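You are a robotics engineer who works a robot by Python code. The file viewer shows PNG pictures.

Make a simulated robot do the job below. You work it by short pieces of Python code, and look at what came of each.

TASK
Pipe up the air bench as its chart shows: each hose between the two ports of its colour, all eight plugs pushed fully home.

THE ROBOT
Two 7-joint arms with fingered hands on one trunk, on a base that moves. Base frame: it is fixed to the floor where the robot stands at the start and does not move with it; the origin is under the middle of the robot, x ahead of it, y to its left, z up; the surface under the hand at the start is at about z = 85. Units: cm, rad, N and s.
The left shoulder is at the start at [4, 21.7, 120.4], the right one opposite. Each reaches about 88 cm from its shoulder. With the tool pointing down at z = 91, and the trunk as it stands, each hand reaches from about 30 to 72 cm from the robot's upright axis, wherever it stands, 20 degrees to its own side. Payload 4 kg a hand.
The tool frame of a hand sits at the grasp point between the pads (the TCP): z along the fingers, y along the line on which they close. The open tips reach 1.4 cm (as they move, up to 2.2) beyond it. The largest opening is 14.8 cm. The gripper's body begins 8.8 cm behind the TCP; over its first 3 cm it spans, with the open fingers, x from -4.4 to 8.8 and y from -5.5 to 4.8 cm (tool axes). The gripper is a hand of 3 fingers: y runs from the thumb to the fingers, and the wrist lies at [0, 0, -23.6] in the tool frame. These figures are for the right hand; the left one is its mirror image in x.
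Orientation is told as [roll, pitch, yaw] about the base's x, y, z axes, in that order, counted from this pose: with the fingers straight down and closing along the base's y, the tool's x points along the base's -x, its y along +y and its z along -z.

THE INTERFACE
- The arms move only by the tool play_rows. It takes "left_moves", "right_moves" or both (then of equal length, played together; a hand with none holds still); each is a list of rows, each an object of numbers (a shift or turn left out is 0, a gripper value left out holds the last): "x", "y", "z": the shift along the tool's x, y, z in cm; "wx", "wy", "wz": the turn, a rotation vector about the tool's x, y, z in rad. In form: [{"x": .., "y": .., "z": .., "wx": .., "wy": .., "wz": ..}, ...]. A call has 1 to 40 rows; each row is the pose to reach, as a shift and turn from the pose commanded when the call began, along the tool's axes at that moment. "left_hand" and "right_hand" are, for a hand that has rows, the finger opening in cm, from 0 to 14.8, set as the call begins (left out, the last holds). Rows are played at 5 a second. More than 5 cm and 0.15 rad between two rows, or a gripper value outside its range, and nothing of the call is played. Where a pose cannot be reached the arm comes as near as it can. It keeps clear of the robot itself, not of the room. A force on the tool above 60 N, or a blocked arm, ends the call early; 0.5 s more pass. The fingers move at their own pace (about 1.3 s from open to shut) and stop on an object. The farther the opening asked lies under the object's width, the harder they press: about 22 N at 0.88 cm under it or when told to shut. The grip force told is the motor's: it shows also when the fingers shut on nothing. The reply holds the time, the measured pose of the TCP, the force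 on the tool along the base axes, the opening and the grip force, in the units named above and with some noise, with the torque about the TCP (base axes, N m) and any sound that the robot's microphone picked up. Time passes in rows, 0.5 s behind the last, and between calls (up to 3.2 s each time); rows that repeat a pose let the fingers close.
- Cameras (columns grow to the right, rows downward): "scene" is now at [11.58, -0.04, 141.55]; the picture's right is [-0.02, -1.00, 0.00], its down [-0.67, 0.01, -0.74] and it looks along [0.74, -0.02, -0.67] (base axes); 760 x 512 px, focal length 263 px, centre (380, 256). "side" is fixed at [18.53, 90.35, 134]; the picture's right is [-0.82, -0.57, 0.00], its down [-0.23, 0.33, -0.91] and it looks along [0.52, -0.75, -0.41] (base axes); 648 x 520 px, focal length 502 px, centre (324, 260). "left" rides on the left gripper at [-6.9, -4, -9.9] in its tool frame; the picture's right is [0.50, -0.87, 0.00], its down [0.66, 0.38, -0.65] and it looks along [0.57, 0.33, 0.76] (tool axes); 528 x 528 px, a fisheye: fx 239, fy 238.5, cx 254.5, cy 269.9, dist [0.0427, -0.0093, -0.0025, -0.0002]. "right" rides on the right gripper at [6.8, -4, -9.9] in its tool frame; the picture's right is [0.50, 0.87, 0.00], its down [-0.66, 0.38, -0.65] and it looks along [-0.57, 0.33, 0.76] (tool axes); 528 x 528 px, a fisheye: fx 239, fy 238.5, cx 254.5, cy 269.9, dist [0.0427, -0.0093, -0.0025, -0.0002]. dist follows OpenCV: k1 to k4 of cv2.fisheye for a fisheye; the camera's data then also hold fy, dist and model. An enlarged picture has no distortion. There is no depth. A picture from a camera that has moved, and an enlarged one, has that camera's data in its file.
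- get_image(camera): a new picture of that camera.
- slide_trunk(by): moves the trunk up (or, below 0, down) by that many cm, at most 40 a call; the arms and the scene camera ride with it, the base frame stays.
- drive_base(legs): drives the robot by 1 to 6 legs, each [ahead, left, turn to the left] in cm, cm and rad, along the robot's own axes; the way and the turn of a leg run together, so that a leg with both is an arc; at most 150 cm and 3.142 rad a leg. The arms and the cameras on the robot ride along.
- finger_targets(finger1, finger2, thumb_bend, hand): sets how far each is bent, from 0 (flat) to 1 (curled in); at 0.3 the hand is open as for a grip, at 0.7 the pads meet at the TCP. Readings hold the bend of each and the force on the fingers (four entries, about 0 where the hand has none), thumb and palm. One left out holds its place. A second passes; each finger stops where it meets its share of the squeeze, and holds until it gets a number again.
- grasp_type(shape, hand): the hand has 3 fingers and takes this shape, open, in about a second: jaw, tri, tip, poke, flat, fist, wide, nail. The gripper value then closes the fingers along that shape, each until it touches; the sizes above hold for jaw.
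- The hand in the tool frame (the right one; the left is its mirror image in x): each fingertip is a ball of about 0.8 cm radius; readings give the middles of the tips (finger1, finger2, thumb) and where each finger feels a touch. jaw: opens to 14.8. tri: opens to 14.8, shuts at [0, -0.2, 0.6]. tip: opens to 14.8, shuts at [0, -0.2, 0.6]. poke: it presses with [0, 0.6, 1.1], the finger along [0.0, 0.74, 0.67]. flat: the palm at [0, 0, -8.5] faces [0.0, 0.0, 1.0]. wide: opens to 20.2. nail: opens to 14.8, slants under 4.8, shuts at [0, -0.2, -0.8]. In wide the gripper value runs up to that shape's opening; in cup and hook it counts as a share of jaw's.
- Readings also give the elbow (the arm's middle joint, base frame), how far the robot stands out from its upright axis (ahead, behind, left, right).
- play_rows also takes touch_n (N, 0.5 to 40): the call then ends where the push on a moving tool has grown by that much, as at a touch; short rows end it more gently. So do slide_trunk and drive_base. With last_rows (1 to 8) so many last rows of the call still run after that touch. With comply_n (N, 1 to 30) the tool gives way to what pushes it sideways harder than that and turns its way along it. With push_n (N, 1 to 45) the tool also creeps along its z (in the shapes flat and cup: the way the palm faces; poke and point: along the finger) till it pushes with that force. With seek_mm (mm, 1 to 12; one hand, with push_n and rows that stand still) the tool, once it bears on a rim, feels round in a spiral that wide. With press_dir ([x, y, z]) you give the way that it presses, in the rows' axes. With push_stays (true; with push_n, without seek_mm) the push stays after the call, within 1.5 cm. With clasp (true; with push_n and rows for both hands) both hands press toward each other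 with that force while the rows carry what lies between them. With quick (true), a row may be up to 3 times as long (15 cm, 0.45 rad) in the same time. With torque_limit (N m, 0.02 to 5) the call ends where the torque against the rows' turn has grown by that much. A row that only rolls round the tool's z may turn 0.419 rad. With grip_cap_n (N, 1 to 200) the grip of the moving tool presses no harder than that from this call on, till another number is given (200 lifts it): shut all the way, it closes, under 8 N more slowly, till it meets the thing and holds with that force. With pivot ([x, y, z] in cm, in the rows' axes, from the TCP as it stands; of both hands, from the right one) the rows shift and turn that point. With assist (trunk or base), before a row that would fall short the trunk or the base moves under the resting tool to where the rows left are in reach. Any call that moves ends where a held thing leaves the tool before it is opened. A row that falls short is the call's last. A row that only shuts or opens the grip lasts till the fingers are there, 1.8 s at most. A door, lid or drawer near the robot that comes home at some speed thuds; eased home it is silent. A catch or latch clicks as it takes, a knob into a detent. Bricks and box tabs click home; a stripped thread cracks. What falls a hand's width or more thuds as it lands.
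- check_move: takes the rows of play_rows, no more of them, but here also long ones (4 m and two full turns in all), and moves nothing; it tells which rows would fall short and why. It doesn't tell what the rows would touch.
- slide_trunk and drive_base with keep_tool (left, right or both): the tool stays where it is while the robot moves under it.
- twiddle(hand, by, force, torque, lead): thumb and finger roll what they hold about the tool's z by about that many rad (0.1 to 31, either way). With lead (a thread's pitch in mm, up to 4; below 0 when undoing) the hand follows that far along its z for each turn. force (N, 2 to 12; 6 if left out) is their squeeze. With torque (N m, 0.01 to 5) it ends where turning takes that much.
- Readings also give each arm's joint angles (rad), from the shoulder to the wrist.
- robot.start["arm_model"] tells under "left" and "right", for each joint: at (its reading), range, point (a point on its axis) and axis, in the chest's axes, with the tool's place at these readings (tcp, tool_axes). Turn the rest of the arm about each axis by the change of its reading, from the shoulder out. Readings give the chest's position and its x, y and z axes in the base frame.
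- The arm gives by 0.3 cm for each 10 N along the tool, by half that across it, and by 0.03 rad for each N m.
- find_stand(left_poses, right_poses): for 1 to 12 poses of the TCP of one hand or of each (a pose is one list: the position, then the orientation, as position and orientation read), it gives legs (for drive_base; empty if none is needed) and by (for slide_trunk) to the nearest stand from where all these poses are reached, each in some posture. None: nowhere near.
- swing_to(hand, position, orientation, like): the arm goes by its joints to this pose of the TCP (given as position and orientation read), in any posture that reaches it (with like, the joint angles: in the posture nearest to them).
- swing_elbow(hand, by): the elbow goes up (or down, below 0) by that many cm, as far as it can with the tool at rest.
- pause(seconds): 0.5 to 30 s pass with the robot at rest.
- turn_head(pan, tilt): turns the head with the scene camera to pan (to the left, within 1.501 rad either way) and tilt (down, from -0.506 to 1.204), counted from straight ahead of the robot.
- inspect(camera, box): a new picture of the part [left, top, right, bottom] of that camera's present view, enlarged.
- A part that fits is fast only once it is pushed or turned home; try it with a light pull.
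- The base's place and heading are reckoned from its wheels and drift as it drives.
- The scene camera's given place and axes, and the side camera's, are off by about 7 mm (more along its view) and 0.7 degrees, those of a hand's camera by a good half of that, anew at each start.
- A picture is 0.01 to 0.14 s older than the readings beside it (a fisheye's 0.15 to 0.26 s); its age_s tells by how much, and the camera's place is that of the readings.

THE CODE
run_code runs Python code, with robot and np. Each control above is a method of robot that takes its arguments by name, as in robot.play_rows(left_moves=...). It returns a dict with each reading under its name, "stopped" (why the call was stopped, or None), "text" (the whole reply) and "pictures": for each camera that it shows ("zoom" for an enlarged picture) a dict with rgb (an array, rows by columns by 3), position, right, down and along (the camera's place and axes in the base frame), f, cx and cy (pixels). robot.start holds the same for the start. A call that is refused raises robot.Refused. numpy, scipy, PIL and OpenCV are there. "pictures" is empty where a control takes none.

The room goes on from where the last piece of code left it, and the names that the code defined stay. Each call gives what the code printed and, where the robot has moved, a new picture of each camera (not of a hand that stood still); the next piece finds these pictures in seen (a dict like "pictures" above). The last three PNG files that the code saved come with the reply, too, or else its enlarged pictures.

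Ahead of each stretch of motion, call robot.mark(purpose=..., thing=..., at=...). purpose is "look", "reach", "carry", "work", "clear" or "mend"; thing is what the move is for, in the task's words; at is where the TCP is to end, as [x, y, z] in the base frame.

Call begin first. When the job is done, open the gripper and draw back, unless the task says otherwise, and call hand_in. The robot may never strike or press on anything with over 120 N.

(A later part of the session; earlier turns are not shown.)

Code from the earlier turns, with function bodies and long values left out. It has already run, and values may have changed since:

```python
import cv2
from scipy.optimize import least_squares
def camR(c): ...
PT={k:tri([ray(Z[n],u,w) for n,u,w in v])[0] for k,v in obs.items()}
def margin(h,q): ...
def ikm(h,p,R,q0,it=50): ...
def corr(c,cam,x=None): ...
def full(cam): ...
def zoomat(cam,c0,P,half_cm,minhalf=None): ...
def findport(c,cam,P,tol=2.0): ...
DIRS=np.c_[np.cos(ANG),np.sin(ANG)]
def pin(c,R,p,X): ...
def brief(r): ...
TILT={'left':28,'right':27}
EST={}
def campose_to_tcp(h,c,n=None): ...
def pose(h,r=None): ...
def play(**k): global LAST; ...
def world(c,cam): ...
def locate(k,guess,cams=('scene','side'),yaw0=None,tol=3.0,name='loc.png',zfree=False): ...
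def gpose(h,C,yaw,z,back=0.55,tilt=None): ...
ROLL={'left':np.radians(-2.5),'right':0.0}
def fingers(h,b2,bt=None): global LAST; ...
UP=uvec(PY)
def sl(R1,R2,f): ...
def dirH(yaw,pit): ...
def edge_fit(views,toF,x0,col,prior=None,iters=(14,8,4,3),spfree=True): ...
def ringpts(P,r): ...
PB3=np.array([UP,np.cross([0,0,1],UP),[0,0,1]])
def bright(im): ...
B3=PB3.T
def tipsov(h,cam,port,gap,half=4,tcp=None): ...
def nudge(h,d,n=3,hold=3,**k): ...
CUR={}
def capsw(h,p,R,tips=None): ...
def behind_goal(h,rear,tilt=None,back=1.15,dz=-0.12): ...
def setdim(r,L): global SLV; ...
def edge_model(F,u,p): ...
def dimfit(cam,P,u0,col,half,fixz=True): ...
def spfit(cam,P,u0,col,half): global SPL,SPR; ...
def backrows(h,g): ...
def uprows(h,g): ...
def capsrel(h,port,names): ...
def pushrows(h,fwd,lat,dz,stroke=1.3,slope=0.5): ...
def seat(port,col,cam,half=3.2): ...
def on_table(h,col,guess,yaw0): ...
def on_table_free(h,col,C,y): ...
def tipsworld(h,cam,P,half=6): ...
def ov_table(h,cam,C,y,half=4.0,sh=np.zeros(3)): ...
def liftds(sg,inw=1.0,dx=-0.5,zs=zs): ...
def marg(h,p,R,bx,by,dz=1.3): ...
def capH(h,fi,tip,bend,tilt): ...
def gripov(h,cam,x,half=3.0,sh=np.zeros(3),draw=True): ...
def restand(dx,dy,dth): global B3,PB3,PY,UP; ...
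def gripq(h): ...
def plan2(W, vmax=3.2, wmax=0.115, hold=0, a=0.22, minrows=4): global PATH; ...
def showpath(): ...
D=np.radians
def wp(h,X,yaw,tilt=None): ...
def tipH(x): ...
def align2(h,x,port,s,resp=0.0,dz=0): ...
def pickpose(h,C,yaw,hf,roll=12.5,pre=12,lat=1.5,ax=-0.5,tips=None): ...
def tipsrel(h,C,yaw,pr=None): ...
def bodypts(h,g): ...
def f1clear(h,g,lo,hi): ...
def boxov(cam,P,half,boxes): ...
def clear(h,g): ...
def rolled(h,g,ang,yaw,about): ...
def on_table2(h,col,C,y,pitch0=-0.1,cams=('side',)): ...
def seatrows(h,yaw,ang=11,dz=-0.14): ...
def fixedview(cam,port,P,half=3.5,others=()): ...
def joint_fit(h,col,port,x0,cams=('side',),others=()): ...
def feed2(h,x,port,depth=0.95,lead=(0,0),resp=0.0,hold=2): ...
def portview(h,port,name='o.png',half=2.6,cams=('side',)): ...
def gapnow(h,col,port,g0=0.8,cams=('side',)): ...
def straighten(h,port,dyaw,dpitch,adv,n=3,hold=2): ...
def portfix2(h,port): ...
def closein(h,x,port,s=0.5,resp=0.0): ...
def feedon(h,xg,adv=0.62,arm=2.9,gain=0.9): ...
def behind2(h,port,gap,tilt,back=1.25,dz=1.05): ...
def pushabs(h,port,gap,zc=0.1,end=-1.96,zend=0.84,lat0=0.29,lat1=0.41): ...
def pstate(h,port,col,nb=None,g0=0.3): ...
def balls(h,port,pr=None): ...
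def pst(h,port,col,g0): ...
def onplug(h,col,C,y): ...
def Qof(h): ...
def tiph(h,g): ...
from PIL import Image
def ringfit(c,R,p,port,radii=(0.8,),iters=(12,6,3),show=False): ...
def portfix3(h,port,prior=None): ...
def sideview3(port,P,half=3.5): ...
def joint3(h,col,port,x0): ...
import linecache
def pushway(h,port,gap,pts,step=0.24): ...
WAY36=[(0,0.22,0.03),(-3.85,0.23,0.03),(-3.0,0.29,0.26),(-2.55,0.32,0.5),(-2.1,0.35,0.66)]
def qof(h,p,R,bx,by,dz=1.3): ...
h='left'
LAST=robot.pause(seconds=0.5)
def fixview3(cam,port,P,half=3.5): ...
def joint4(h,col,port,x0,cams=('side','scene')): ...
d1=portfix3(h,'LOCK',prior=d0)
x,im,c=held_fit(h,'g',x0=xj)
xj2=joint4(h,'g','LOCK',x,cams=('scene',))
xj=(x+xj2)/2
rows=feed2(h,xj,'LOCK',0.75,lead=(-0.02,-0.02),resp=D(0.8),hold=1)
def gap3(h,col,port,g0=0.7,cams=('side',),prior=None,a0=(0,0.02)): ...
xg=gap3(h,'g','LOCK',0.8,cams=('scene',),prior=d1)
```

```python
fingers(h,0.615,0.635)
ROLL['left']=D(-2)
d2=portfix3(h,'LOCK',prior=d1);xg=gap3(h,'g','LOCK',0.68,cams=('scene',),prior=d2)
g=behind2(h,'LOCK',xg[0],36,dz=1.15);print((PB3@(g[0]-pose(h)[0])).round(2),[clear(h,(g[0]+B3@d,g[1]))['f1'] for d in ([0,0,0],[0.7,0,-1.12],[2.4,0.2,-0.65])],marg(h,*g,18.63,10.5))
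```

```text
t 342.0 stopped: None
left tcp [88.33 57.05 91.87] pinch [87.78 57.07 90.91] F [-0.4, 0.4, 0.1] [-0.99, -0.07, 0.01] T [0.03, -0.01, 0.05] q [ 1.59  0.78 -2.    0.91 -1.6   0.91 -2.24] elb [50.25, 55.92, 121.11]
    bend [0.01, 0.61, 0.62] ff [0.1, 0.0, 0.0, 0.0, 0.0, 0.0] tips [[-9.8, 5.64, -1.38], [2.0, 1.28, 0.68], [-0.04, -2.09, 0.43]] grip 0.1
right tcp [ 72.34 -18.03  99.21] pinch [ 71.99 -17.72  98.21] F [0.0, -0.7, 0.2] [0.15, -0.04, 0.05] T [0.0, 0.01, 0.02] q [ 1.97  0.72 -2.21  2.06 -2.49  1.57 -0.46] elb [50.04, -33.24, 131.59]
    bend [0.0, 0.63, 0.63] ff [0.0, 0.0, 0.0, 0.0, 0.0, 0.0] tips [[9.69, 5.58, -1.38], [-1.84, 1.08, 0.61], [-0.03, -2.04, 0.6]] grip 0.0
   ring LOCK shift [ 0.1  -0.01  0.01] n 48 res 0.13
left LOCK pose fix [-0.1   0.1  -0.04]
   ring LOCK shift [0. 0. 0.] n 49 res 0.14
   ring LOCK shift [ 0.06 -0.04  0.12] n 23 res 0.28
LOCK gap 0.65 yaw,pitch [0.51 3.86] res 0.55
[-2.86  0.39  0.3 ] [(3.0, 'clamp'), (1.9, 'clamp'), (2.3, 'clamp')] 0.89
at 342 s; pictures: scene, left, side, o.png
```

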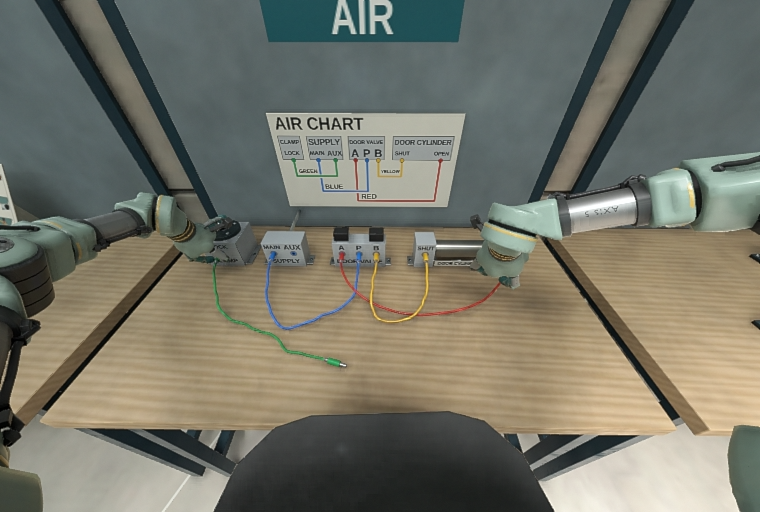

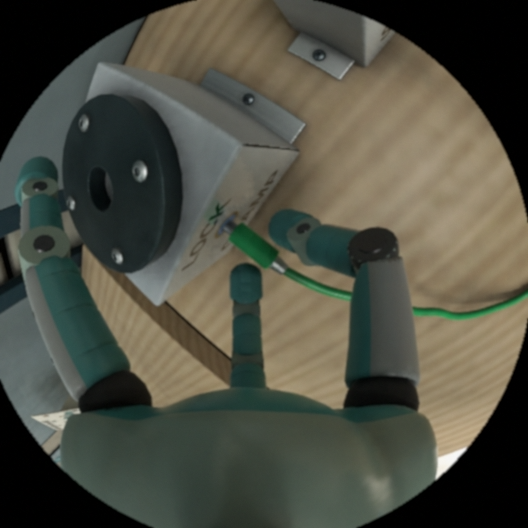

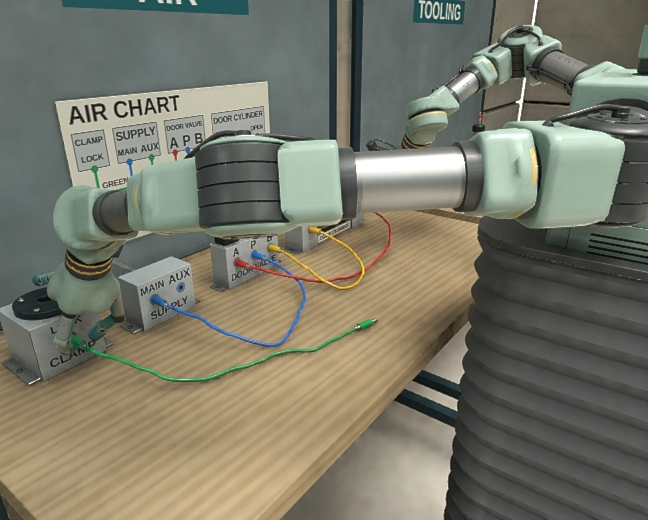

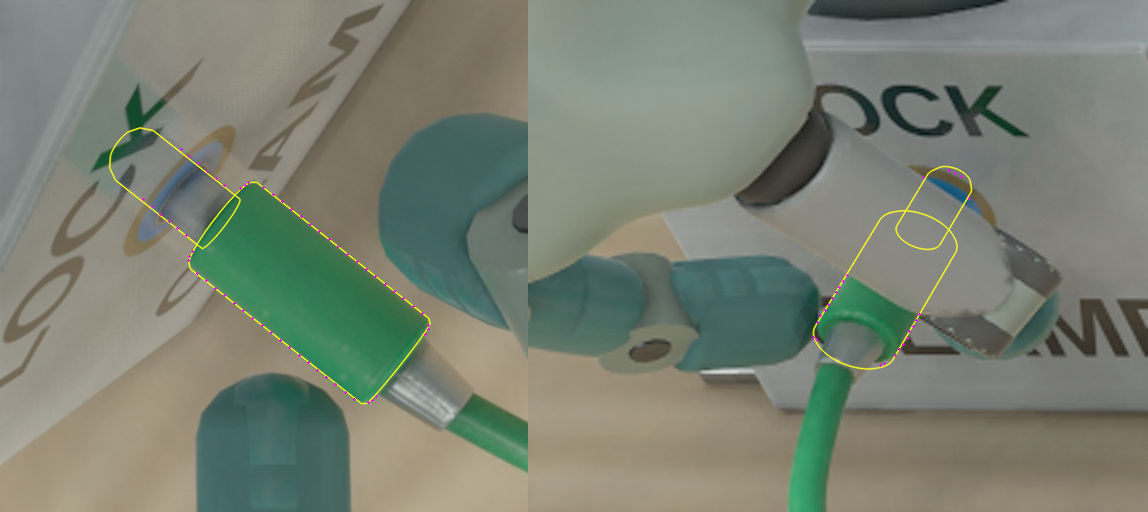

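```python
robot.mark(purpose='work',thing='green plug into CLAMP LOCK',at=[float(v) for v in g[0]])
r=play(left_moves=uprows(h,g))
fingers(h,0.705,0.72)
EST[h]=campose_to_tcp(h,full(h));balls(h,'LOCK')
d3=portfix3(h,'LOCK',prior=[-0.06,0.08,-0.06]);balls(h,'LOCK');e1=EST[h]
xg=gap3(h,'g','LOCK',0.65,cams=('side',),prior=d3)
Image.fromarray(np.hstack([tipsov(h,'side','LOCK',xg[0],tcp=e1)[:512],tipsov(h,'scene','LOCK',xg[0],tcp=e1)[:512]])).save('o2.png')
```

```text
t 343.3 stopped: None
left tcp [85.52 57.47 92.17] pinch [85.12 57.45 91.14] F [-0.2, 0.1, -0.5]  T [0.04, 0.05, 0.04] q [ 1.6   0.98 -1.99  1.22 -1.72  0.68 -2.  ] elb [44.71, 60.44, 121.37]
    bend [0.01, 0.61, 0.62] ff [0.0, 0.1, 0.0, 0.0, 0.0, 0.0] tips [[-9.8, 5.64, -1.38], [2.04, 1.24, 0.62], [0.0, -2.13, 0.59]] grip 0.0
right tcp [ 72.37 -18.01  99.19] pinch [ 72.02 -17.7   98.19] F [-0.3, -0.6, 0.3]  T [0.03, -0.01, 0.0] q [ 1.97  0.71 -2.21  2.05 -2.48  1.57 -0.46] elb [50.34, -33.47, 131.19]
    bend [0.0, 0.63, 0.63] ff [0.0, 0.0, 0.1, 0.0, 0.1, 0.0] tips [[9.69, 5.58, -1.38], [-1.84, 1.08, 0.61], [-0.03, -2.04, 0.6]] grip 0.2
  > left joints allow a turn about the tool's z of: [0.873, -5.061]
t 344.2 stopped: None
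left tcp [85.51 57.5  92.17] pinch [85.11 57.48 91.14] F [0.4, 0.0, -0.5] [-0.01, 0.07, 0.07] T [0.03, -0.03, -0.01] q [ 1.6   0.98 -1.99  1.22 -1.72  0.68 -2.  ] elb [44.71, 60.44, 121.37]
    bend [0.01, 0.69, 0.71] ff [0.0, 0.0, 0.0, 0.0, 0.0, 0.0] tips [[-9.8, 5.64, -1.38], [0.92, 0.52, 0.69], [0.0, -0.45, 0.34]] grip 0.1
right tcp [ 72.36 -18.    99.2 ] pinch [ 72.01 -17.69  98.2 ] F [-0.6, -0.6, 0.0] [0.38, 0.09, -0.06] T [0.01, 0.01, 0.0] q [ 1.97  0.71 -2.21  2.05 -2.48  1.57 -0.46] elb [50.34, -33.47, 131.19]
    bend [0.0, 0.63, 0.63] ff [0.0, 0.0, 0.1, 0.0, 0.1, 0.1] tips [[9.69, 5.58, -1.38], [-1.84, 1.08, 0.61], [-0.03, -2.04, 0.6]] grip 0.0
balls f2 [-5.2   0.58  0.85] th [-5.15 -0.71  1.36] sep 1.38 nom [-4.89  0.    1.18]
   ring LOCK shift [-0.15 -0.03  0.01] n 56 res 0.1
left LOCK pose fix [0.07 0.14 0.01]
balls f2 [-5.13  0.71  0.85] th [-5.09 -0.57  1.36] sep 1.38 nom [-4.83  0.14  1.18]
   ring LOCK shift [0.   0.   0.01] n 56 res 0.1
   ring LOCK shift [-0.01  0.    0.01] n 34 res 0.1
LOCK gap 0.71 yaw,pitch [ 4.25 -2.78] res 0.72
at 344 s; pictures: scene, left, side, o.png, o2.png
```

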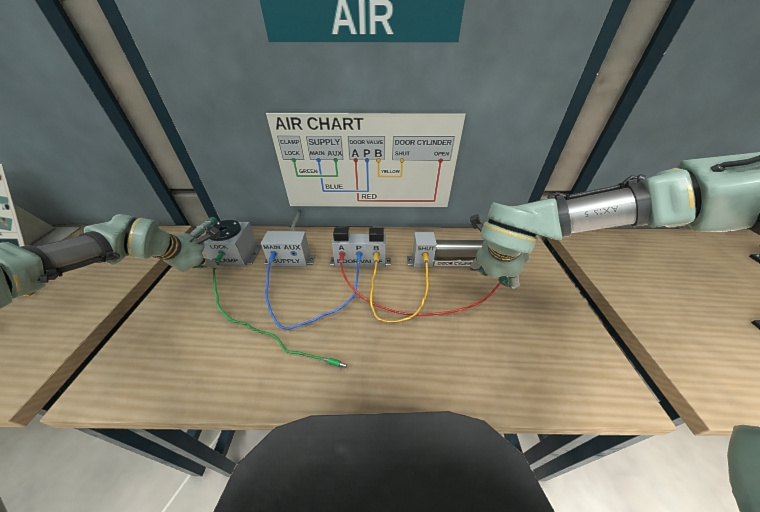

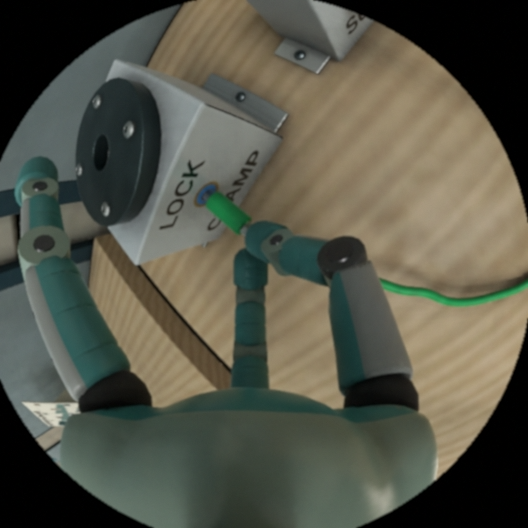

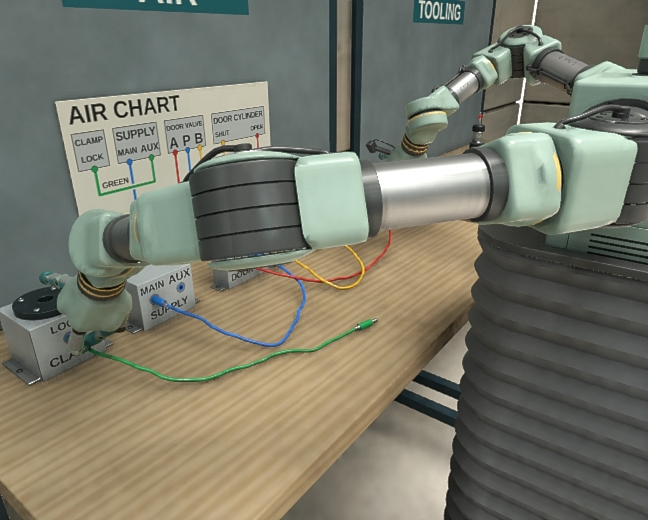

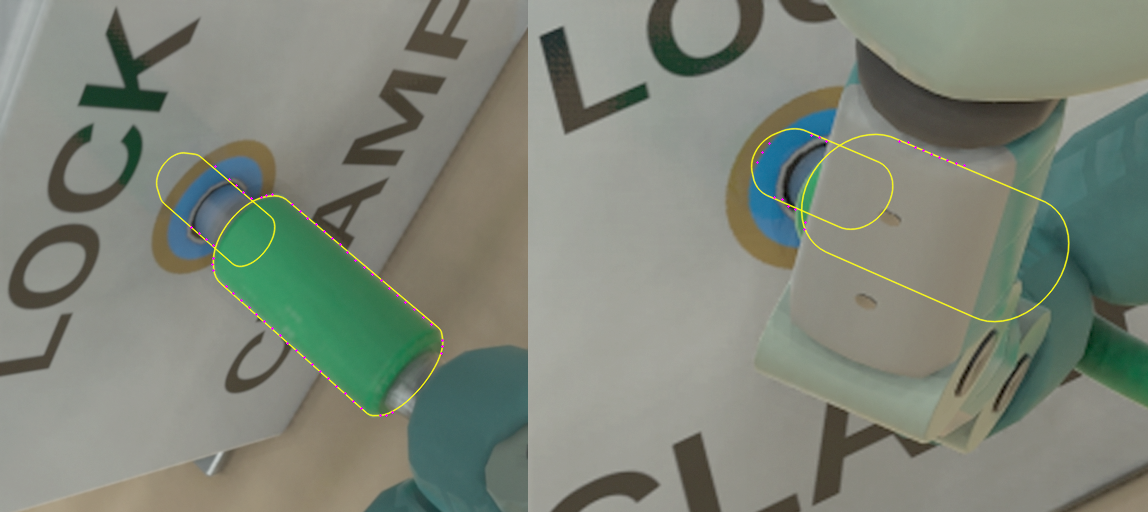

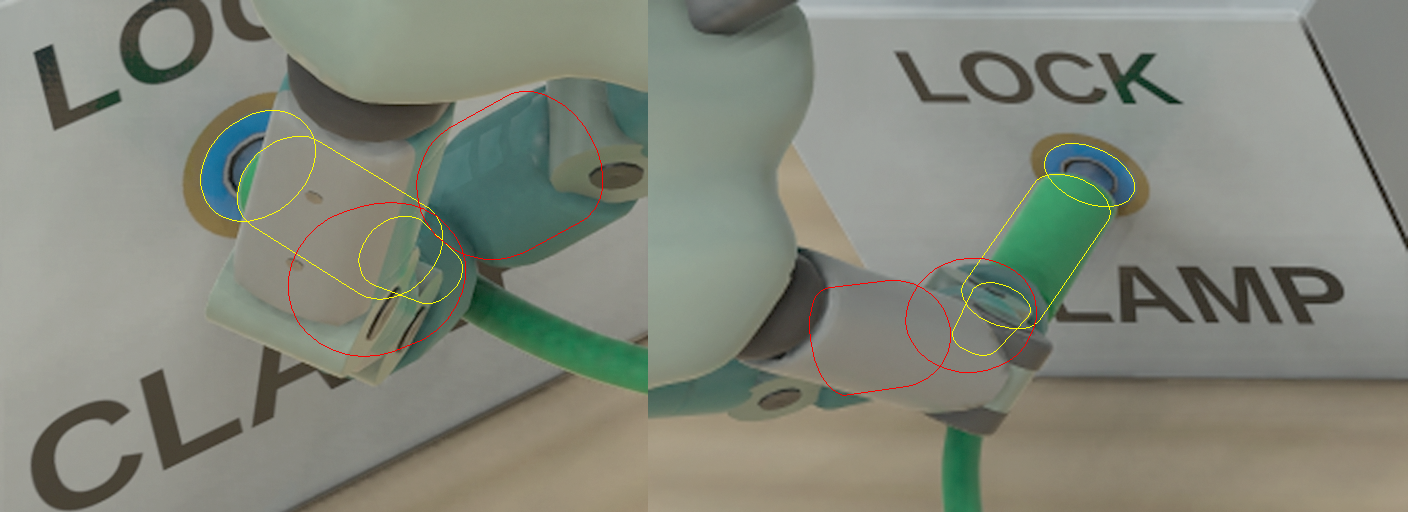

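```python
balls(h,'LOCK',pose(h,LAST))
EST[h]=(e1[0]+B3@[0,0.02,-0.05],e1[1])
rows=pushway(h,'LOCK',0.66,WAY36)
robot.mark(purpose='work',thing='green plug into CLAMP LOCK',at=[88.0,57.5,91.8])
r=play(left_moves=rows,touch_n=32)
print('F port',(PB3@np.array(LAST.get(h+'_mean force',LAST[h+'_wrist_force']))).round(1))
d4=portfix3(h,'LOCK',prior=[0,0.1,-0.05]);balls(h,'LOCK');xg=gap3(h,'g','LOCK',0.02 if 'snap' in r['text'] else 0.4,cams=('scene',),prior=d4)
```

```text
balls f2 [-4.99  0.82  0.83] th [-4.95 -0.46  1.33] sep 1.38 nom [-4.69  0.24  1.15]
caps now [-4.83  0.16  1.13] to contact [ 0.76  0.06 -1.1 ] {'f1': (1.9, 'clamp'), 'cam': (7.5, 'clamp'), 'palm': (7.2, 'clamp'), 'thumb': (5.0, 'clamp'), 'f2': (5.0, 'clamp')}
t 347.8 stopped: None
left tcp [87.29 57.54 91.74] pinch [86.88 57.52 90.72] F [-19.6, -1.9, 1.5] [-18.85, -0.62, 1.77] T [-0.02, 0.16, -0.05] q [ 1.54  0.9  -1.94  1.06 -1.61  0.71 -2.15] elb [46.98, 58.94, 119.67]
    bend [0.01, 0.69, 0.7] ff [0.0, 4.5, 0.0, 0.1, 14.5, 0.0] tips [[-9.8, 5.64, -1.38], [0.89, 0.39, 0.6], [-0.04, -0.67, 0.38]] grip 9.1
right tcp [ 72.27 -18.18  99.31] pinch [ 71.92 -17.87  98.31] F [0.0, 0.7, -0.6] [0.02, 0.06, -0.1] T [0.0, -0.03, -0.02] q [ 1.97  0.71 -2.21  2.05 -2.48  1.56 -0.47] elb [50.54, -33.25, 131.61]
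    bend [0.0, 0.63, 0.63] ff [0.1, 0.0, 0.0, 0.1, 0.0, 0.0] tips [[9.69, 5.58, -1.38], [-1.84, 1.08, 0.61], [-0.03, -2.04, 0.6]] grip 0.1
  > left_touch: [-, [0.37, 0.43, 1.07], [-0.01, -0.26, 0.99]]
  > left joints allow a turn about the tool's z of: [0.698, -5.061]
  > heard: snap
F port [-18.8  -1.3   1.8]
   ring LOCK shift [0.01 0.04 0.  ] n 42 res 0.12
left LOCK pose fix [-0.04  0.12 -0.04]
balls f2 [-3.26  0.82  0.27] th [-3.16 -0.55  0.66] sep 1.43 | f2 touch dir [ 0.66 -0.23 -0.11] | th touch dir [ 0.5   0.36 -0.41] nom [-2.87  0.37  0.54]
   ring LOCK shift [ 0. -0.  0.] n 44 res 0.1
   ring LOCK shift [-0.01  0.01  0.01] n 39 res 0.08
LOCK gap -0.17 yaw,pitch [ 1.36 -1.13] res 0.4
at 348 s; pictures: scene, left, side, o.png
```

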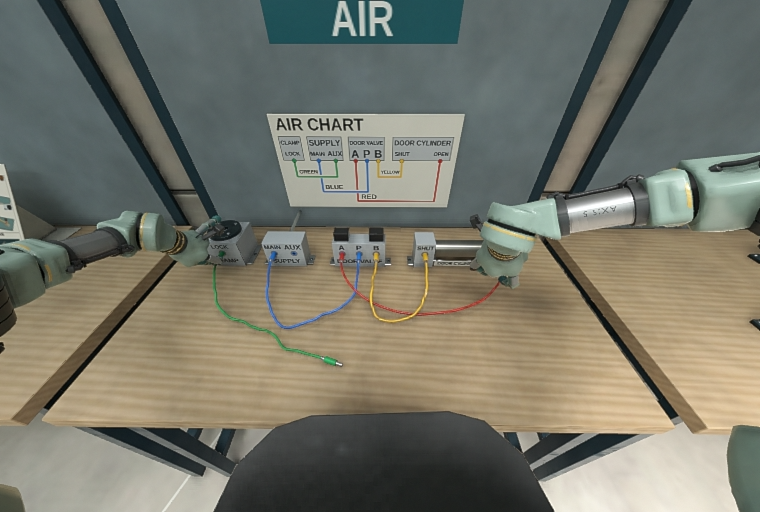

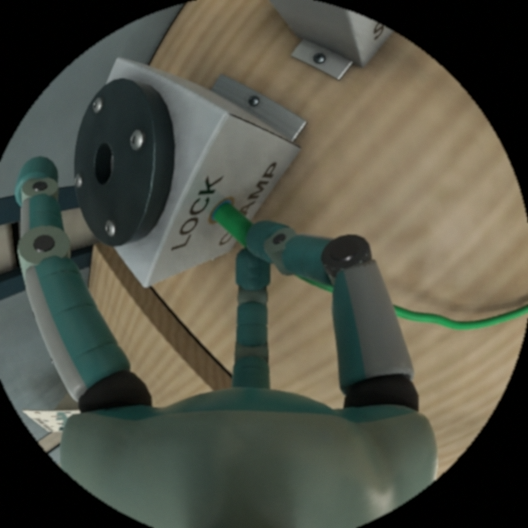

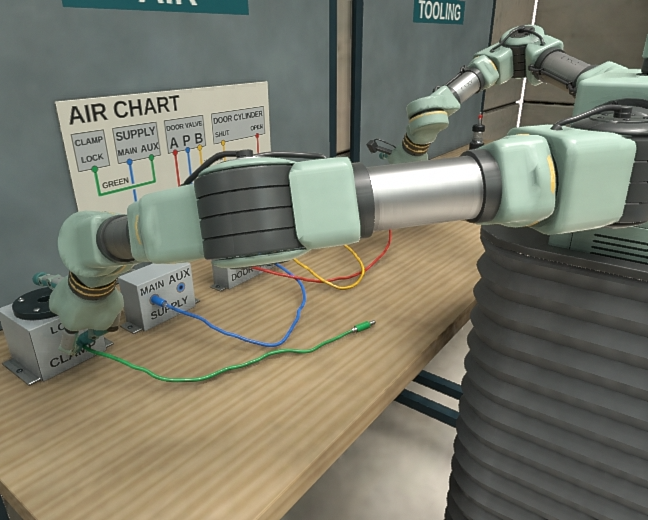

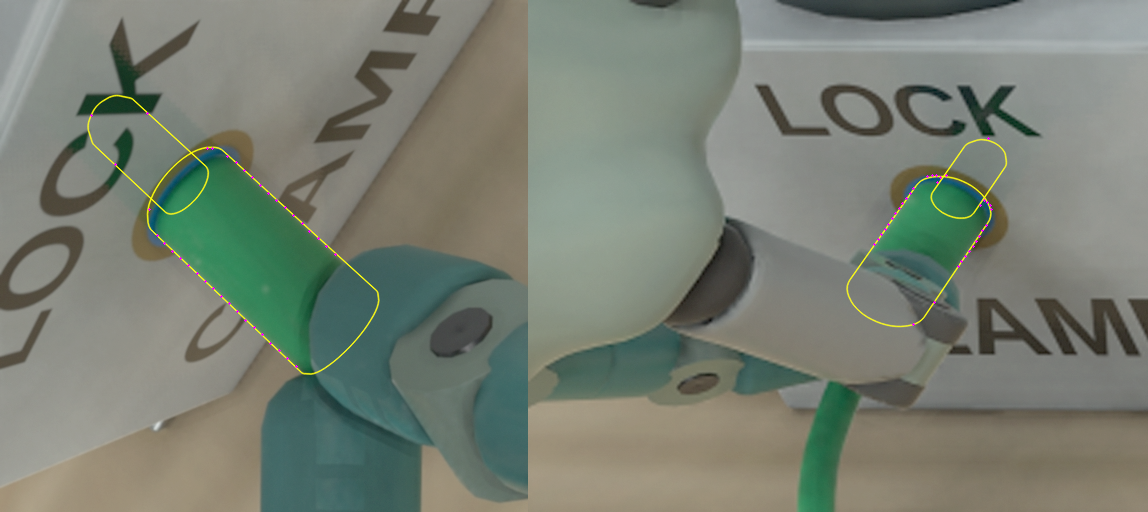

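```python
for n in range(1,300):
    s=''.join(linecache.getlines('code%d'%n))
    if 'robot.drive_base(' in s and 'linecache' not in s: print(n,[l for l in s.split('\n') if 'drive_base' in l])
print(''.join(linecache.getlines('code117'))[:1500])
c0=full('scene');cc=world(c0,'scene');d=camR(cc)@np.array([(331-380)/263,(361-256)/263,1]);G=cc['position']+d*(85.71-cc['position'][2])/d[2];print(G)
CUR['gR']=locate('gR',G,cams=('scene','side'),yaw0=D(-110))
TILT['right']=36;ROLL['right']=D(2)
for by in (28,31,34,37):
    print(by,[float(v) for v in [marg('right',*gpose('right',*CUR['gR'],86.2),18.8,by)]+[marg('right',*wp('right',X,y,t),18.8,by) for X,y,t in (((60,17,90),-85,36),((65,22,92),-55,36),((72,29,93),-28,35),((79,34,92),-8,33),(PT['AUX']-3.2*UP+[0,0,0.6],5,31),(PT['AUX']-3.2*UP+[0,0,0.6],-2,36),(PT['AUX']-3.2*UP+[0,0,0.6],-10,30))]])
```

```text
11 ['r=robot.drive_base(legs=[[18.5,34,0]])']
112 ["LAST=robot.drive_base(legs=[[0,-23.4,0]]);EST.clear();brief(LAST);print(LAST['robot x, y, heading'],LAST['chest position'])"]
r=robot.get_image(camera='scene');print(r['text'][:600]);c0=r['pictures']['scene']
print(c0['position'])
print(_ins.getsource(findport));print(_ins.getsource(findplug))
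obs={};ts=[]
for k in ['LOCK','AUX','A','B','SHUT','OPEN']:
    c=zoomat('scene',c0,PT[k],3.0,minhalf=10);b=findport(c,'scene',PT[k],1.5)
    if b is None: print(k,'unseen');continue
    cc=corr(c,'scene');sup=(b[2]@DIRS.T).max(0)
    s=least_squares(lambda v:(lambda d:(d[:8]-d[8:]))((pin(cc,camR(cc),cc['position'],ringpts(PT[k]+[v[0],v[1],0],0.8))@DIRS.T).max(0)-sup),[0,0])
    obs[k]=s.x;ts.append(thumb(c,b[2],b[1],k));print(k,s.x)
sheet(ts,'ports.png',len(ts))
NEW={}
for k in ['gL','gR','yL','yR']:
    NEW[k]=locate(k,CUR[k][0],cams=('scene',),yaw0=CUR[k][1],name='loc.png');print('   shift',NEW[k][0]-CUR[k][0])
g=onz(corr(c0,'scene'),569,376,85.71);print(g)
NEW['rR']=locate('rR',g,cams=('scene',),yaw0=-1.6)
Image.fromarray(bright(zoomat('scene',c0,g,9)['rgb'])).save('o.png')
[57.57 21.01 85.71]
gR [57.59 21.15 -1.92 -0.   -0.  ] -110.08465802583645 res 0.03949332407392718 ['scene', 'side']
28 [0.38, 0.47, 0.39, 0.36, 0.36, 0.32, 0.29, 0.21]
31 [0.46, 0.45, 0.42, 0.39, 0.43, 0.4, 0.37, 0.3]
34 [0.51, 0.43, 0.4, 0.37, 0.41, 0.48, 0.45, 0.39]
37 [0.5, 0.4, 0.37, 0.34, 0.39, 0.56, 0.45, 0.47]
at 348 s; pictures: loc.png
```

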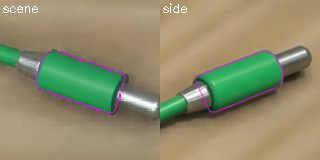

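```python
def links(h,p,R,bx,by,q0=None,dz=1.3):
    base=np.array([bx+0.41,by-0.09,120.3+dz]);q,e,P=ikm(h,p-base,R,np.array(LAST[h+'_joint angles']) if q0 is None else q0,it=80);return q,e,np.array(P)+base
q,e,P=links('left',*pose('left',LAST),18.63,10.5);print(q.round(2),e,P.round(1),LAST['left_elbow'])
```

```text
[ 1.39  0.92 -1.63  1.05 -1.83  0.85 -2.18] 2.319570659099044e-14 [[ 22.5  24.9 121.7]
 [ 22.5  32.  121.7]
 [ 29.   40.7 120.6]
 [ 46.5  59.3 117.3]
 [ 55.5  61.1 115.3]
 [ 73.8  58.7 111. ]
 [ 76.9  58.4 106.5]] [46.98, 58.94, 119.67]
at 348 s; pictures: none, as the robot has not moved
```

```python
SC=np.array([18.53,90.35,134.])
def segd(a,b,c,d):
    t=np.linspace(0,1,40)[:,None];return np.linalg.norm((a+(b-a)*t)[:,None]-(c+(d-c)*t)[None],axis=2).min()
res=[]
for X in [(x,y,z) for x in(52,60,68,76) for y in(45,52,60,68,78) for z in(100,108,116,124)]:
    for yaw in(0,30):
        g=wp('left',X,yaw,36);q,e,P=links('left',*g,18.8,34)
        if e>0.1: continue
        ch=[P[1],P[3],P[5],g[0]+g[1]@[0,0,-8],g[0]]
        dd=[min(segd(SC,T,ch[i],ch[i+1])-r for i,r in enumerate((7.5,7,6,5))) for T in(PT['AUX']-2.5*UP,CUR['gR'][0])]
        res.append((round(dd[0],1),round(dd[1],1),X,yaw,round(float(margin('left',q)),2),P[3].round(0).tolist(),round(np.linalg.norm(np.array(X)-[0,23.3,0]-[86.9,57.5,90.7]),0)))
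for r_ in sorted([r_ for r_ in res if r_[0]>2.5 and r_[4]>0.15],key=lambda r_:r_[-1])[:25]: print(r_)
```

```text
(np.float64(5.3), np.float64(3.3), (76, 52, 108), 30, 0.48, [53.0, 70.0, 136.0], np.float64(35.0))
(np.float64(3.9), np.float64(2.6), (76, 60, 116), 30, 0.53, [48.0, 77.0, 137.0], np.float64(35.0))
(np.float64(3.1), np.float64(2.2), (76, 68, 124), 30, 0.56, [44.0, 80.0, 138.0], np.float64(37.0))
(np.float64(3.2), np.float64(2.2), (68, 60, 116), 30, 0.35, [45.0, 80.0, 138.0], np.float64(38.0))
(np.float64(2.7), np.float64(1.9), (76, 52, 116), 0, 0.6, [49.0, 77.0, 135.0], np.float64(40.0))
(np.float64(7.1), np.float64(4.1), (76, 52, 116), 30, 0.58, [51.0, 70.0, 139.0], np.float64(40.0))
(np.float64(4.2), np.float64(2.6), (76, 45, 108), 0, 0.51, [53.0, 72.0, 134.0], np.float64(41.0))
(np.float64(5.3), np.float64(4.4), (76, 45, 108), 30, 0.53, [55.0, 64.0, 136.0], np.float64(41.0))
(np.float64(6.0), np.float64(3.7), (76, 60, 124), 30, 0.6, [47.0, 76.0, 141.0], np.float64(41.0))
(np.float64(7.0), np.float64(4.2), (68, 52, 116), 30, 0.4, [49.0, 73.0, 141.0], np.float64(43.0))
(np.float64(3.7), np.float64(2.9), (68, 45, 108), 0, 0.26, [52.0, 73.0, 135.0], np.float64(44.0))
(np.float64(3.5), np.float64(4.7), (68, 45, 108), 30, 0.4, [54.0, 65.0, 139.0], np.float64(44.0))
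(np.float64(5.1), np.float64(3.3), (68, 60, 124), 30, 0.5, [43.0, 79.0, 141.0], np.float64(44.0))
(np.float64(5.8), np.float64(3.4), (76, 45, 116), 0, 0.64, [52.0, 72.0, 137.0], np.float64(45.0))
(np.float64(9.6), np.float64(5.1), (76, 45, 116), 30, 0.62, [53.0, 64.0, 140.0], np.float64(45.0))
(np.float64(4.8), np.float64(3.1), (76, 52, 124), 0, 0.73, [48.0, 76.0, 138.0], np.float64(45.0))
(np.float64(8.8), np.float64(5.0), (76, 52, 124), 30, 0.65, [49.0, 70.0, 143.0], np.float64(45.0))
(np.float64(4.5), np.float64(3.1), (60, 60, 124), 30, 0.25, [40.0, 81.0, 142.0], np.float64(48.0))
(np.float64(5.9), np.float64(3.5), (68, 45, 116), 0, 0.35, [50.0, 73.0, 138.0], np.float64(48.0))
(np.float64(9.9), np.float64(5.4), (68, 45, 116), 30, 0.49, [51.0, 66.0, 142.0], np.float64(48.0))
(np.float64(4.0), np.float64(2.7), (68, 52, 124), 0, 0.45, [45.0, 79.0, 139.0], np.float64(48.0))
(np.float64(8.5), np.float64(4.9), (68, 52, 124), 30, 0.54, [47.0, 72.0, 144.0], np.float64(48.0))
(np.float64(7.5), np.float64(4.3), (76, 45, 124), 0, 0.74, [50.0, 71.0, 140.0], np.float64(50.0))
(np.float64(11.1), np.float64(5.8), (76, 45, 124), 30, 0.69, [51.0, 64.0, 144.0], np.float64(50.0))
(np.float64(10.0), np.float64(5.7), (60, 45, 116), 30, 0.24, [50.0, 66.0, 144.0], np.float64(51.0))
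at 348 s; pictures: none, as the robot has not moved
```

```python
robot.mark(purpose='clear',thing='green plug in CLAMP LOCK',at=[76.5,56.3,114.0])
fingers('left',0.635)
pl,Rl=pose('left',LAST);pr,Rr=pose('right',LAST);DY=23.4
C,y=CUR['gR'];gr=gpose('right',C-[0.1,DY,0],y,93.5,back=0.55);gl=wp('left',(76,56,113),30,36)
W={'left':[(pl-UP*1.8+[0,0,3.0],Rl),wp('left',(80,56.8,103),13,36),gl],
   'right':[(pr*0.87+gr[0]*0.13,sl(Rr,gr[1],0.13)),(pr*0.45+gr[0]*0.55+[0,0,0.6],sl(Rr,gr[1],0.55)),gr]}
mv=plan2(W,vmax=4,wmax=0.135);showpath();t=robot.check_move(**mv)['text'];print(t[:200]);print([min(v[0] for v in clear('left',q).values()) for q in PATH['left']],[float(marg('right',p,R,18.63,10.5)) for p,R in PATH['right']])
assert t.startswith('every row')
r=play(**mv);print(LAST['stands out'],LAST['robot x, y, heading'])
```

```text
t 349.2 stopped: None
left tcp [88.17 57.55 91.61] pinch [87.77 57.53 90.58] F [-0.1, -1.0, 0.0] [-5.07, -0.16, 0.86] T [0.03, -0.02, 0.03] q [ 1.54  0.9  -1.93  1.05 -1.61  0.69 -2.15] elb [47.28, 58.81, 119.68]
    bend [0.01, 0.63, 0.63] ff [0.1, 0.0, 0.1, 0.0, 0.1, 0.0] tips [[-9.8, 5.64, -1.38], [1.9, 1.04, 0.57], [0.0, -2.0, 0.64]] grip 0.0
right tcp [ 72.44 -18.1   99.17] pinch [ 72.09 -17.79  98.17] F [-0.1, -0.7, -0.4] [-0.04, -0.06, -0.1] T [0.0, -0.03, 0.01] q [ 1.97  0.72 -2.21  2.05 -2.48  1.57 -0.46] elb [50.31, -33.35, 131.28]
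    bend [0.0, 0.63, 0.63] ff [0.0, 0.0, 0.0, 0.1, 0.1, 0.0] tips [[9.69, 5.58, -1.38], [-1.84, 1.08, 0.61], [-0.03, -2.04, 0.6]] grip 0.0
0 {'left': ([87.3, 57.6, 91.3], -1.0), 'right': ([71.6, -17.3, 98.0], -41.0)} 76.7
1 {'left': ([86.4, 57.6, 92.8], -1.0), 'right': ([70.7, -16.2, 97.7], -46.0)} 75.6
2 {'left': ([85.0, 57.6, 95.0], 0.0), 'right': ([69.3, -14.6, 97.3], -53.0)} 73.9
3 {'left': ([83.5, 57.4, 97.3], 3.0), 'right': ([67.8, -13.0, 97.0], -60.0)} 72.1
4 {'left': ([82.0, 57.1, 99.6], 8.0), 'right': ([66.3, -11.3, 96.7], -68.0)} 70.3
5 {'left': ([80.6, 56.9, 101.9], 12.0), 'right': ([64.9, -9.7, 96.4], -75.0)} 68.6
6 {'left': ([79.4, 56.7, 104.2], 16.0), 'right': ([63.4, -8.0, 96.0], -82.0)} 67.2
7 {'left': ([78.4, 56.5, 106.4], 20.0), 'right': ([61.9, -6.4, 95.4], -90.0)} 66.0
8 {'left': ([77.4, 56.3, 108.7], 24.0), 'right': ([60.5, -4.8, 94.8], -97.0)} 64.9
9 {'left': ([76.7, 56.2, 110.9], 28.0), 'right': ([59.1, -3.3, 94.2], -104.0)} 64.2
10 {'left': ([76.2, 56.1, 112.3], 30.0), 'right': ([58.1, -2.2, 93.7], -109.0)} 63.8
11 {'left': ([76.0, 56.0, 113.0], 31.0), 'right': ([57.7, -1.7, 93.5], -112.0)} 63.6
every row is in reach
left fingertips at the last pose, as now bent (base frame): [[83.3, 60.6, 121.9], [74.9, 57.5, 112.9], [76.8, 54.5, 113.1]]
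right fingertips at the last pose, as now bent (base f
[3.2, 4.2, 5.6, 7.5, 9.7, 11.9, 14.0, 16.2, 18.3, 20.3, 21.7, 22.3] [0.33, 0.34, 0.37, 0.42, 0.43, 0.45, 0.47, 0.49, 0.51, 0.53, 0.54, 0.55]
t 352.8 stopped: None
left tcp [ 76.21  56.46 114.24] pinch [ 75.88  56.23 113.21] F [-0.8, -0.2, 0.0]  T [0.03, -0.01, 0.02] q [ 2.25  1.07 -2.14  1.76 -2.27  1.51 -1.32] elb [38.28, 62.8, 132.47]
    bend [0.01, 0.63, 0.63] ff [0.0, 0.0, 0.0, 0.1, 0.0, 0.0] tips [[-9.8, 5.64, -1.38], [1.83, 1.16, 0.56], [0.0, -2.0, 0.64]] grip 0.0
right tcp [57.31 -2.08 94.51] pinch [57.48 -1.72 93.48] F [-0.4, 0.0, -0.3]  T [0.0, -0.04, -0.03] q [ 1.66  0.19 -1.94  1.81 -2.19  2.27  0.62] elb [59.04, -15.28, 123.53]
    bend [0.0, 0.63, 0.63] ff [0.0, 0.0, 0.0, 0.0, 0.0, 0.0] tips [[9.69, 5.58, -1.38], [-1.84, 1.08, 0.61], [-0.03, -2.04, 0.6]] grip 0.0
  > left joints allow a turn about the tool's z of: [1.745, -4.712]
  > right joints allow a turn about the tool's z of: [2.793, -3.665]
[66.2, 27.6, 60.4, 31.7] [18.63, 10.81, 0.007]
at 353 s; pictures: scene, right, left, side
```

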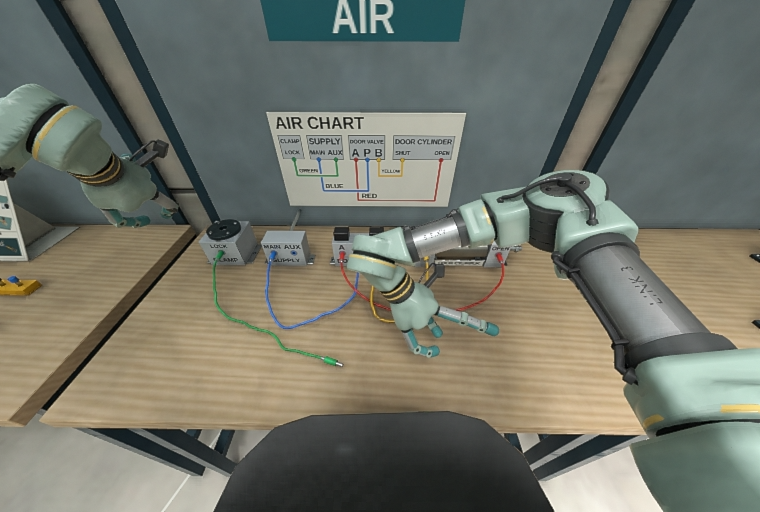

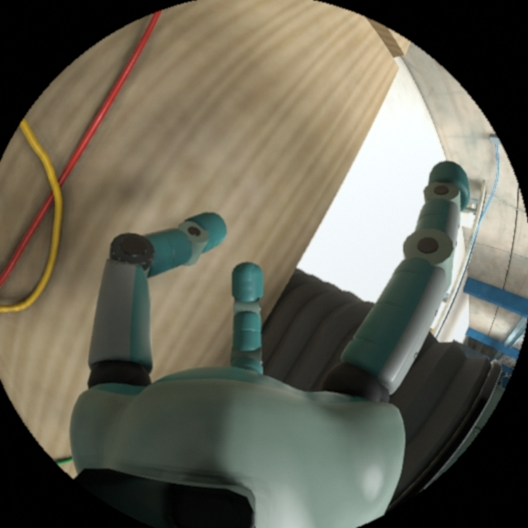

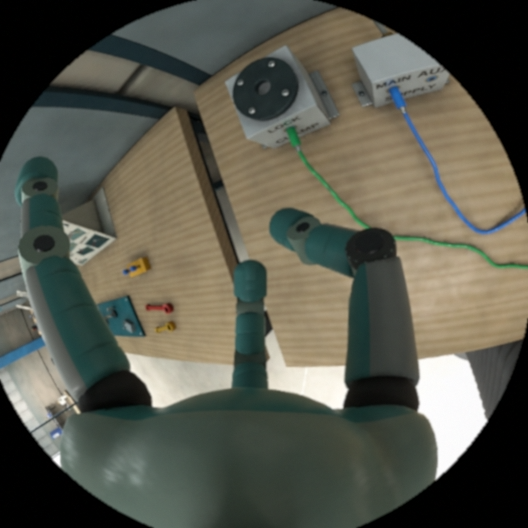

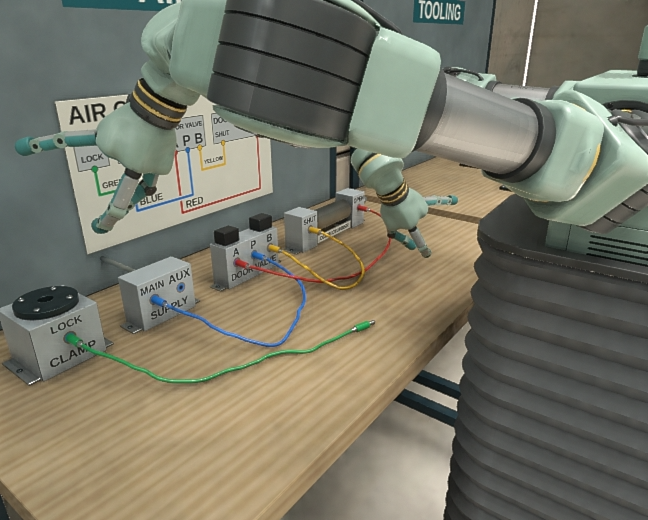

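```python
def seats(cam,names,name='seats.png',half=3.0):
    c0=full(cam);ims=[]
    for k in names:
        c=zoomat(cam,c0,PT[k]-1.2*UP,half,minhalf=10)
        im=cv2.resize(bright(c['rgb']),(400,340)) if c is not None else np.zeros((340,400,3),np.uint8)
        im=np.ascontiguousarray(im);cv2.putText(im,k,(8,28),cv2.FONT_HERSHEY_SIMPLEX,0.9,(255,0,255),2);ims.append(im)
    while len(ims)%4: ims.append(np.zeros((340,400,3),np.uint8))
    Image.fromarray(np.vstack([np.hstack(ims[i:i+4]) for i in range(0,len(ims),4)])).save(name)
seats('side',['LOCK','MAIN','AUX','A','P','B','SHUT','OPEN'])
def sceneport(k):
    c=zoomat('scene',full('scene'),PT[k],3.0,minhalf=10);b=findport(c,'scene',PT[k],1.5)
    if b is None: return None
    cc=corr(c,'scene');sup=(b[2]@DIRS.T).max(0)
    return least_squares(lambda v:(lambda d:(d[:8]-d[8:]))((pin(cc,camR(cc),cc['position'],ringpts(PT[k]+[v[0],v[1],0],0.8))@DIRS.T).max(0)-sup),[0,0]).x
a_before=sceneport('AUX');g_before=locate('gR',CUR['gR'][0],cams=('scene',),yaw0=CUR['gR'][1]);CUR['gR']=locate('gR',CUR['gR'][0],cams=('scene','side'),yaw0=CUR['gR'][1]);print(a_before)
seats('side',['LOCK','MAIN','AUX','A','P','B','SHUT','OPEN'])
```

```text
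gR [57.68 21.12 -1.92 -0.   -0.  ] -110.05541584060389 res 0.02196797861683918 ['scene']
gR [57.67 21.13 -1.93 -0.   -0.  ] -110.30770236039479 res 0.03253684158676298 ['scene', 'side']
[-0.02 -0.01]
at 353 s; pictures: loc.png, seats.png
```

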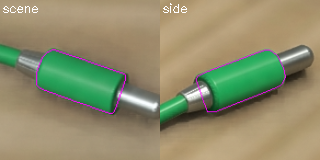

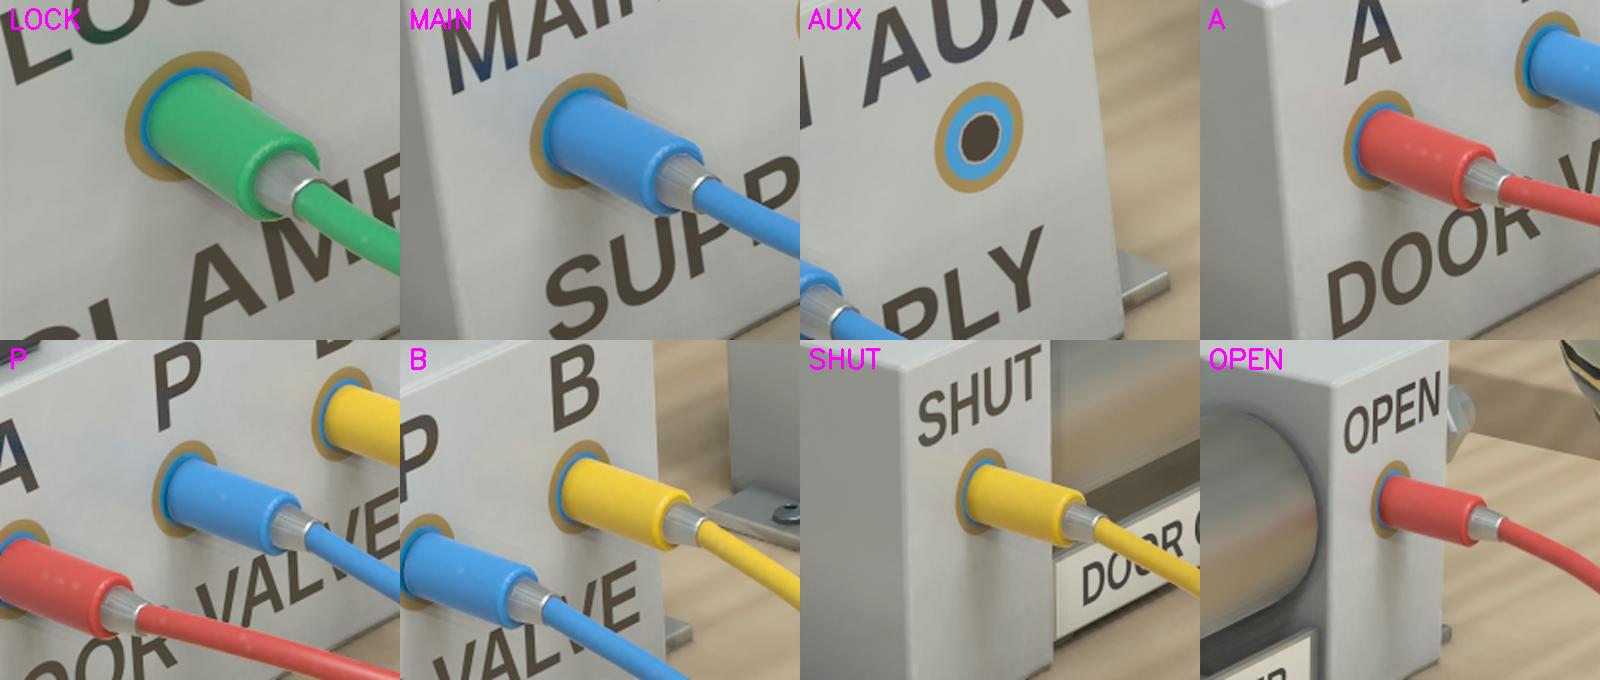

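```python
C,y=CUR['gR']
robot.mark(purpose='reach',thing='green hose, right plug',at=[float(v) for v in gpose('right',C,y,86.2,back=0.55)[0]])
LAST=robot.drive_base(legs=[[0.25,23.3,0]],keep_tool='left');EST.clear();brief(LAST);print(LAST['robot x, y, heading'],LAST['chest position'])
a_after=sceneport('AUX');print('AUX',a_before,a_after)
try: g_after=locate('gR',C,cams=('scene',),yaw0=y);print(g_after[0]-g_before[0])
except Exception as e: print(e)
```

```text
t 358.2 stopped: None
left tcp [ 75.93  56.97 114.18] pinch [ 75.61  56.73 113.15] F [0.5, 1.2, 0.0]  T [0.01, 0.0, 0.0] q [ 2.17  0.6  -2.02  1.91 -2.29  1.7  -0.81] elb [49.03, 74.22, 138.31]
    bend [0.01, 0.63, 0.63] ff [0.0, 0.0, 0.0, 0.0, 0.0, 0.0] tips [[-9.8, 5.64, -1.38], [1.83, 1.16, 0.56], [0.0, -2.0, 0.64]] grip 0.1
right tcp [57.45 21.57 94.5 ] pinch [57.62 21.93 93.47] F [0.5, 0.5, -0.1]  T [0.03, 0.01, 0.03] q [ 1.65  0.18 -1.94  1.81 -2.2   2.27  0.62] elb [59.17, 8.91, 123.49]
    bend [0.0, 0.63, 0.63] ff [0.0, 0.0, 0.0, 0.1, 0.0, 0.1] tips [[9.69, 5.58, -1.38], [-1.84, 1.08, 0.61], [-0.03, -2.04, 0.6]] grip 0.1
[18.58, 33.56, 0.011] [18.91, 33.89, 121.69]
AUX [-0.02 -0.01] None
gR [57.44 21.15 -1.8   0.   -0.  ] -103.34085725296825 res 0.1052533084431132 ['scene']
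[-0.24  0.03  0.  ]
at 358 s; pictures: scene, right, left, side, loc.png
```

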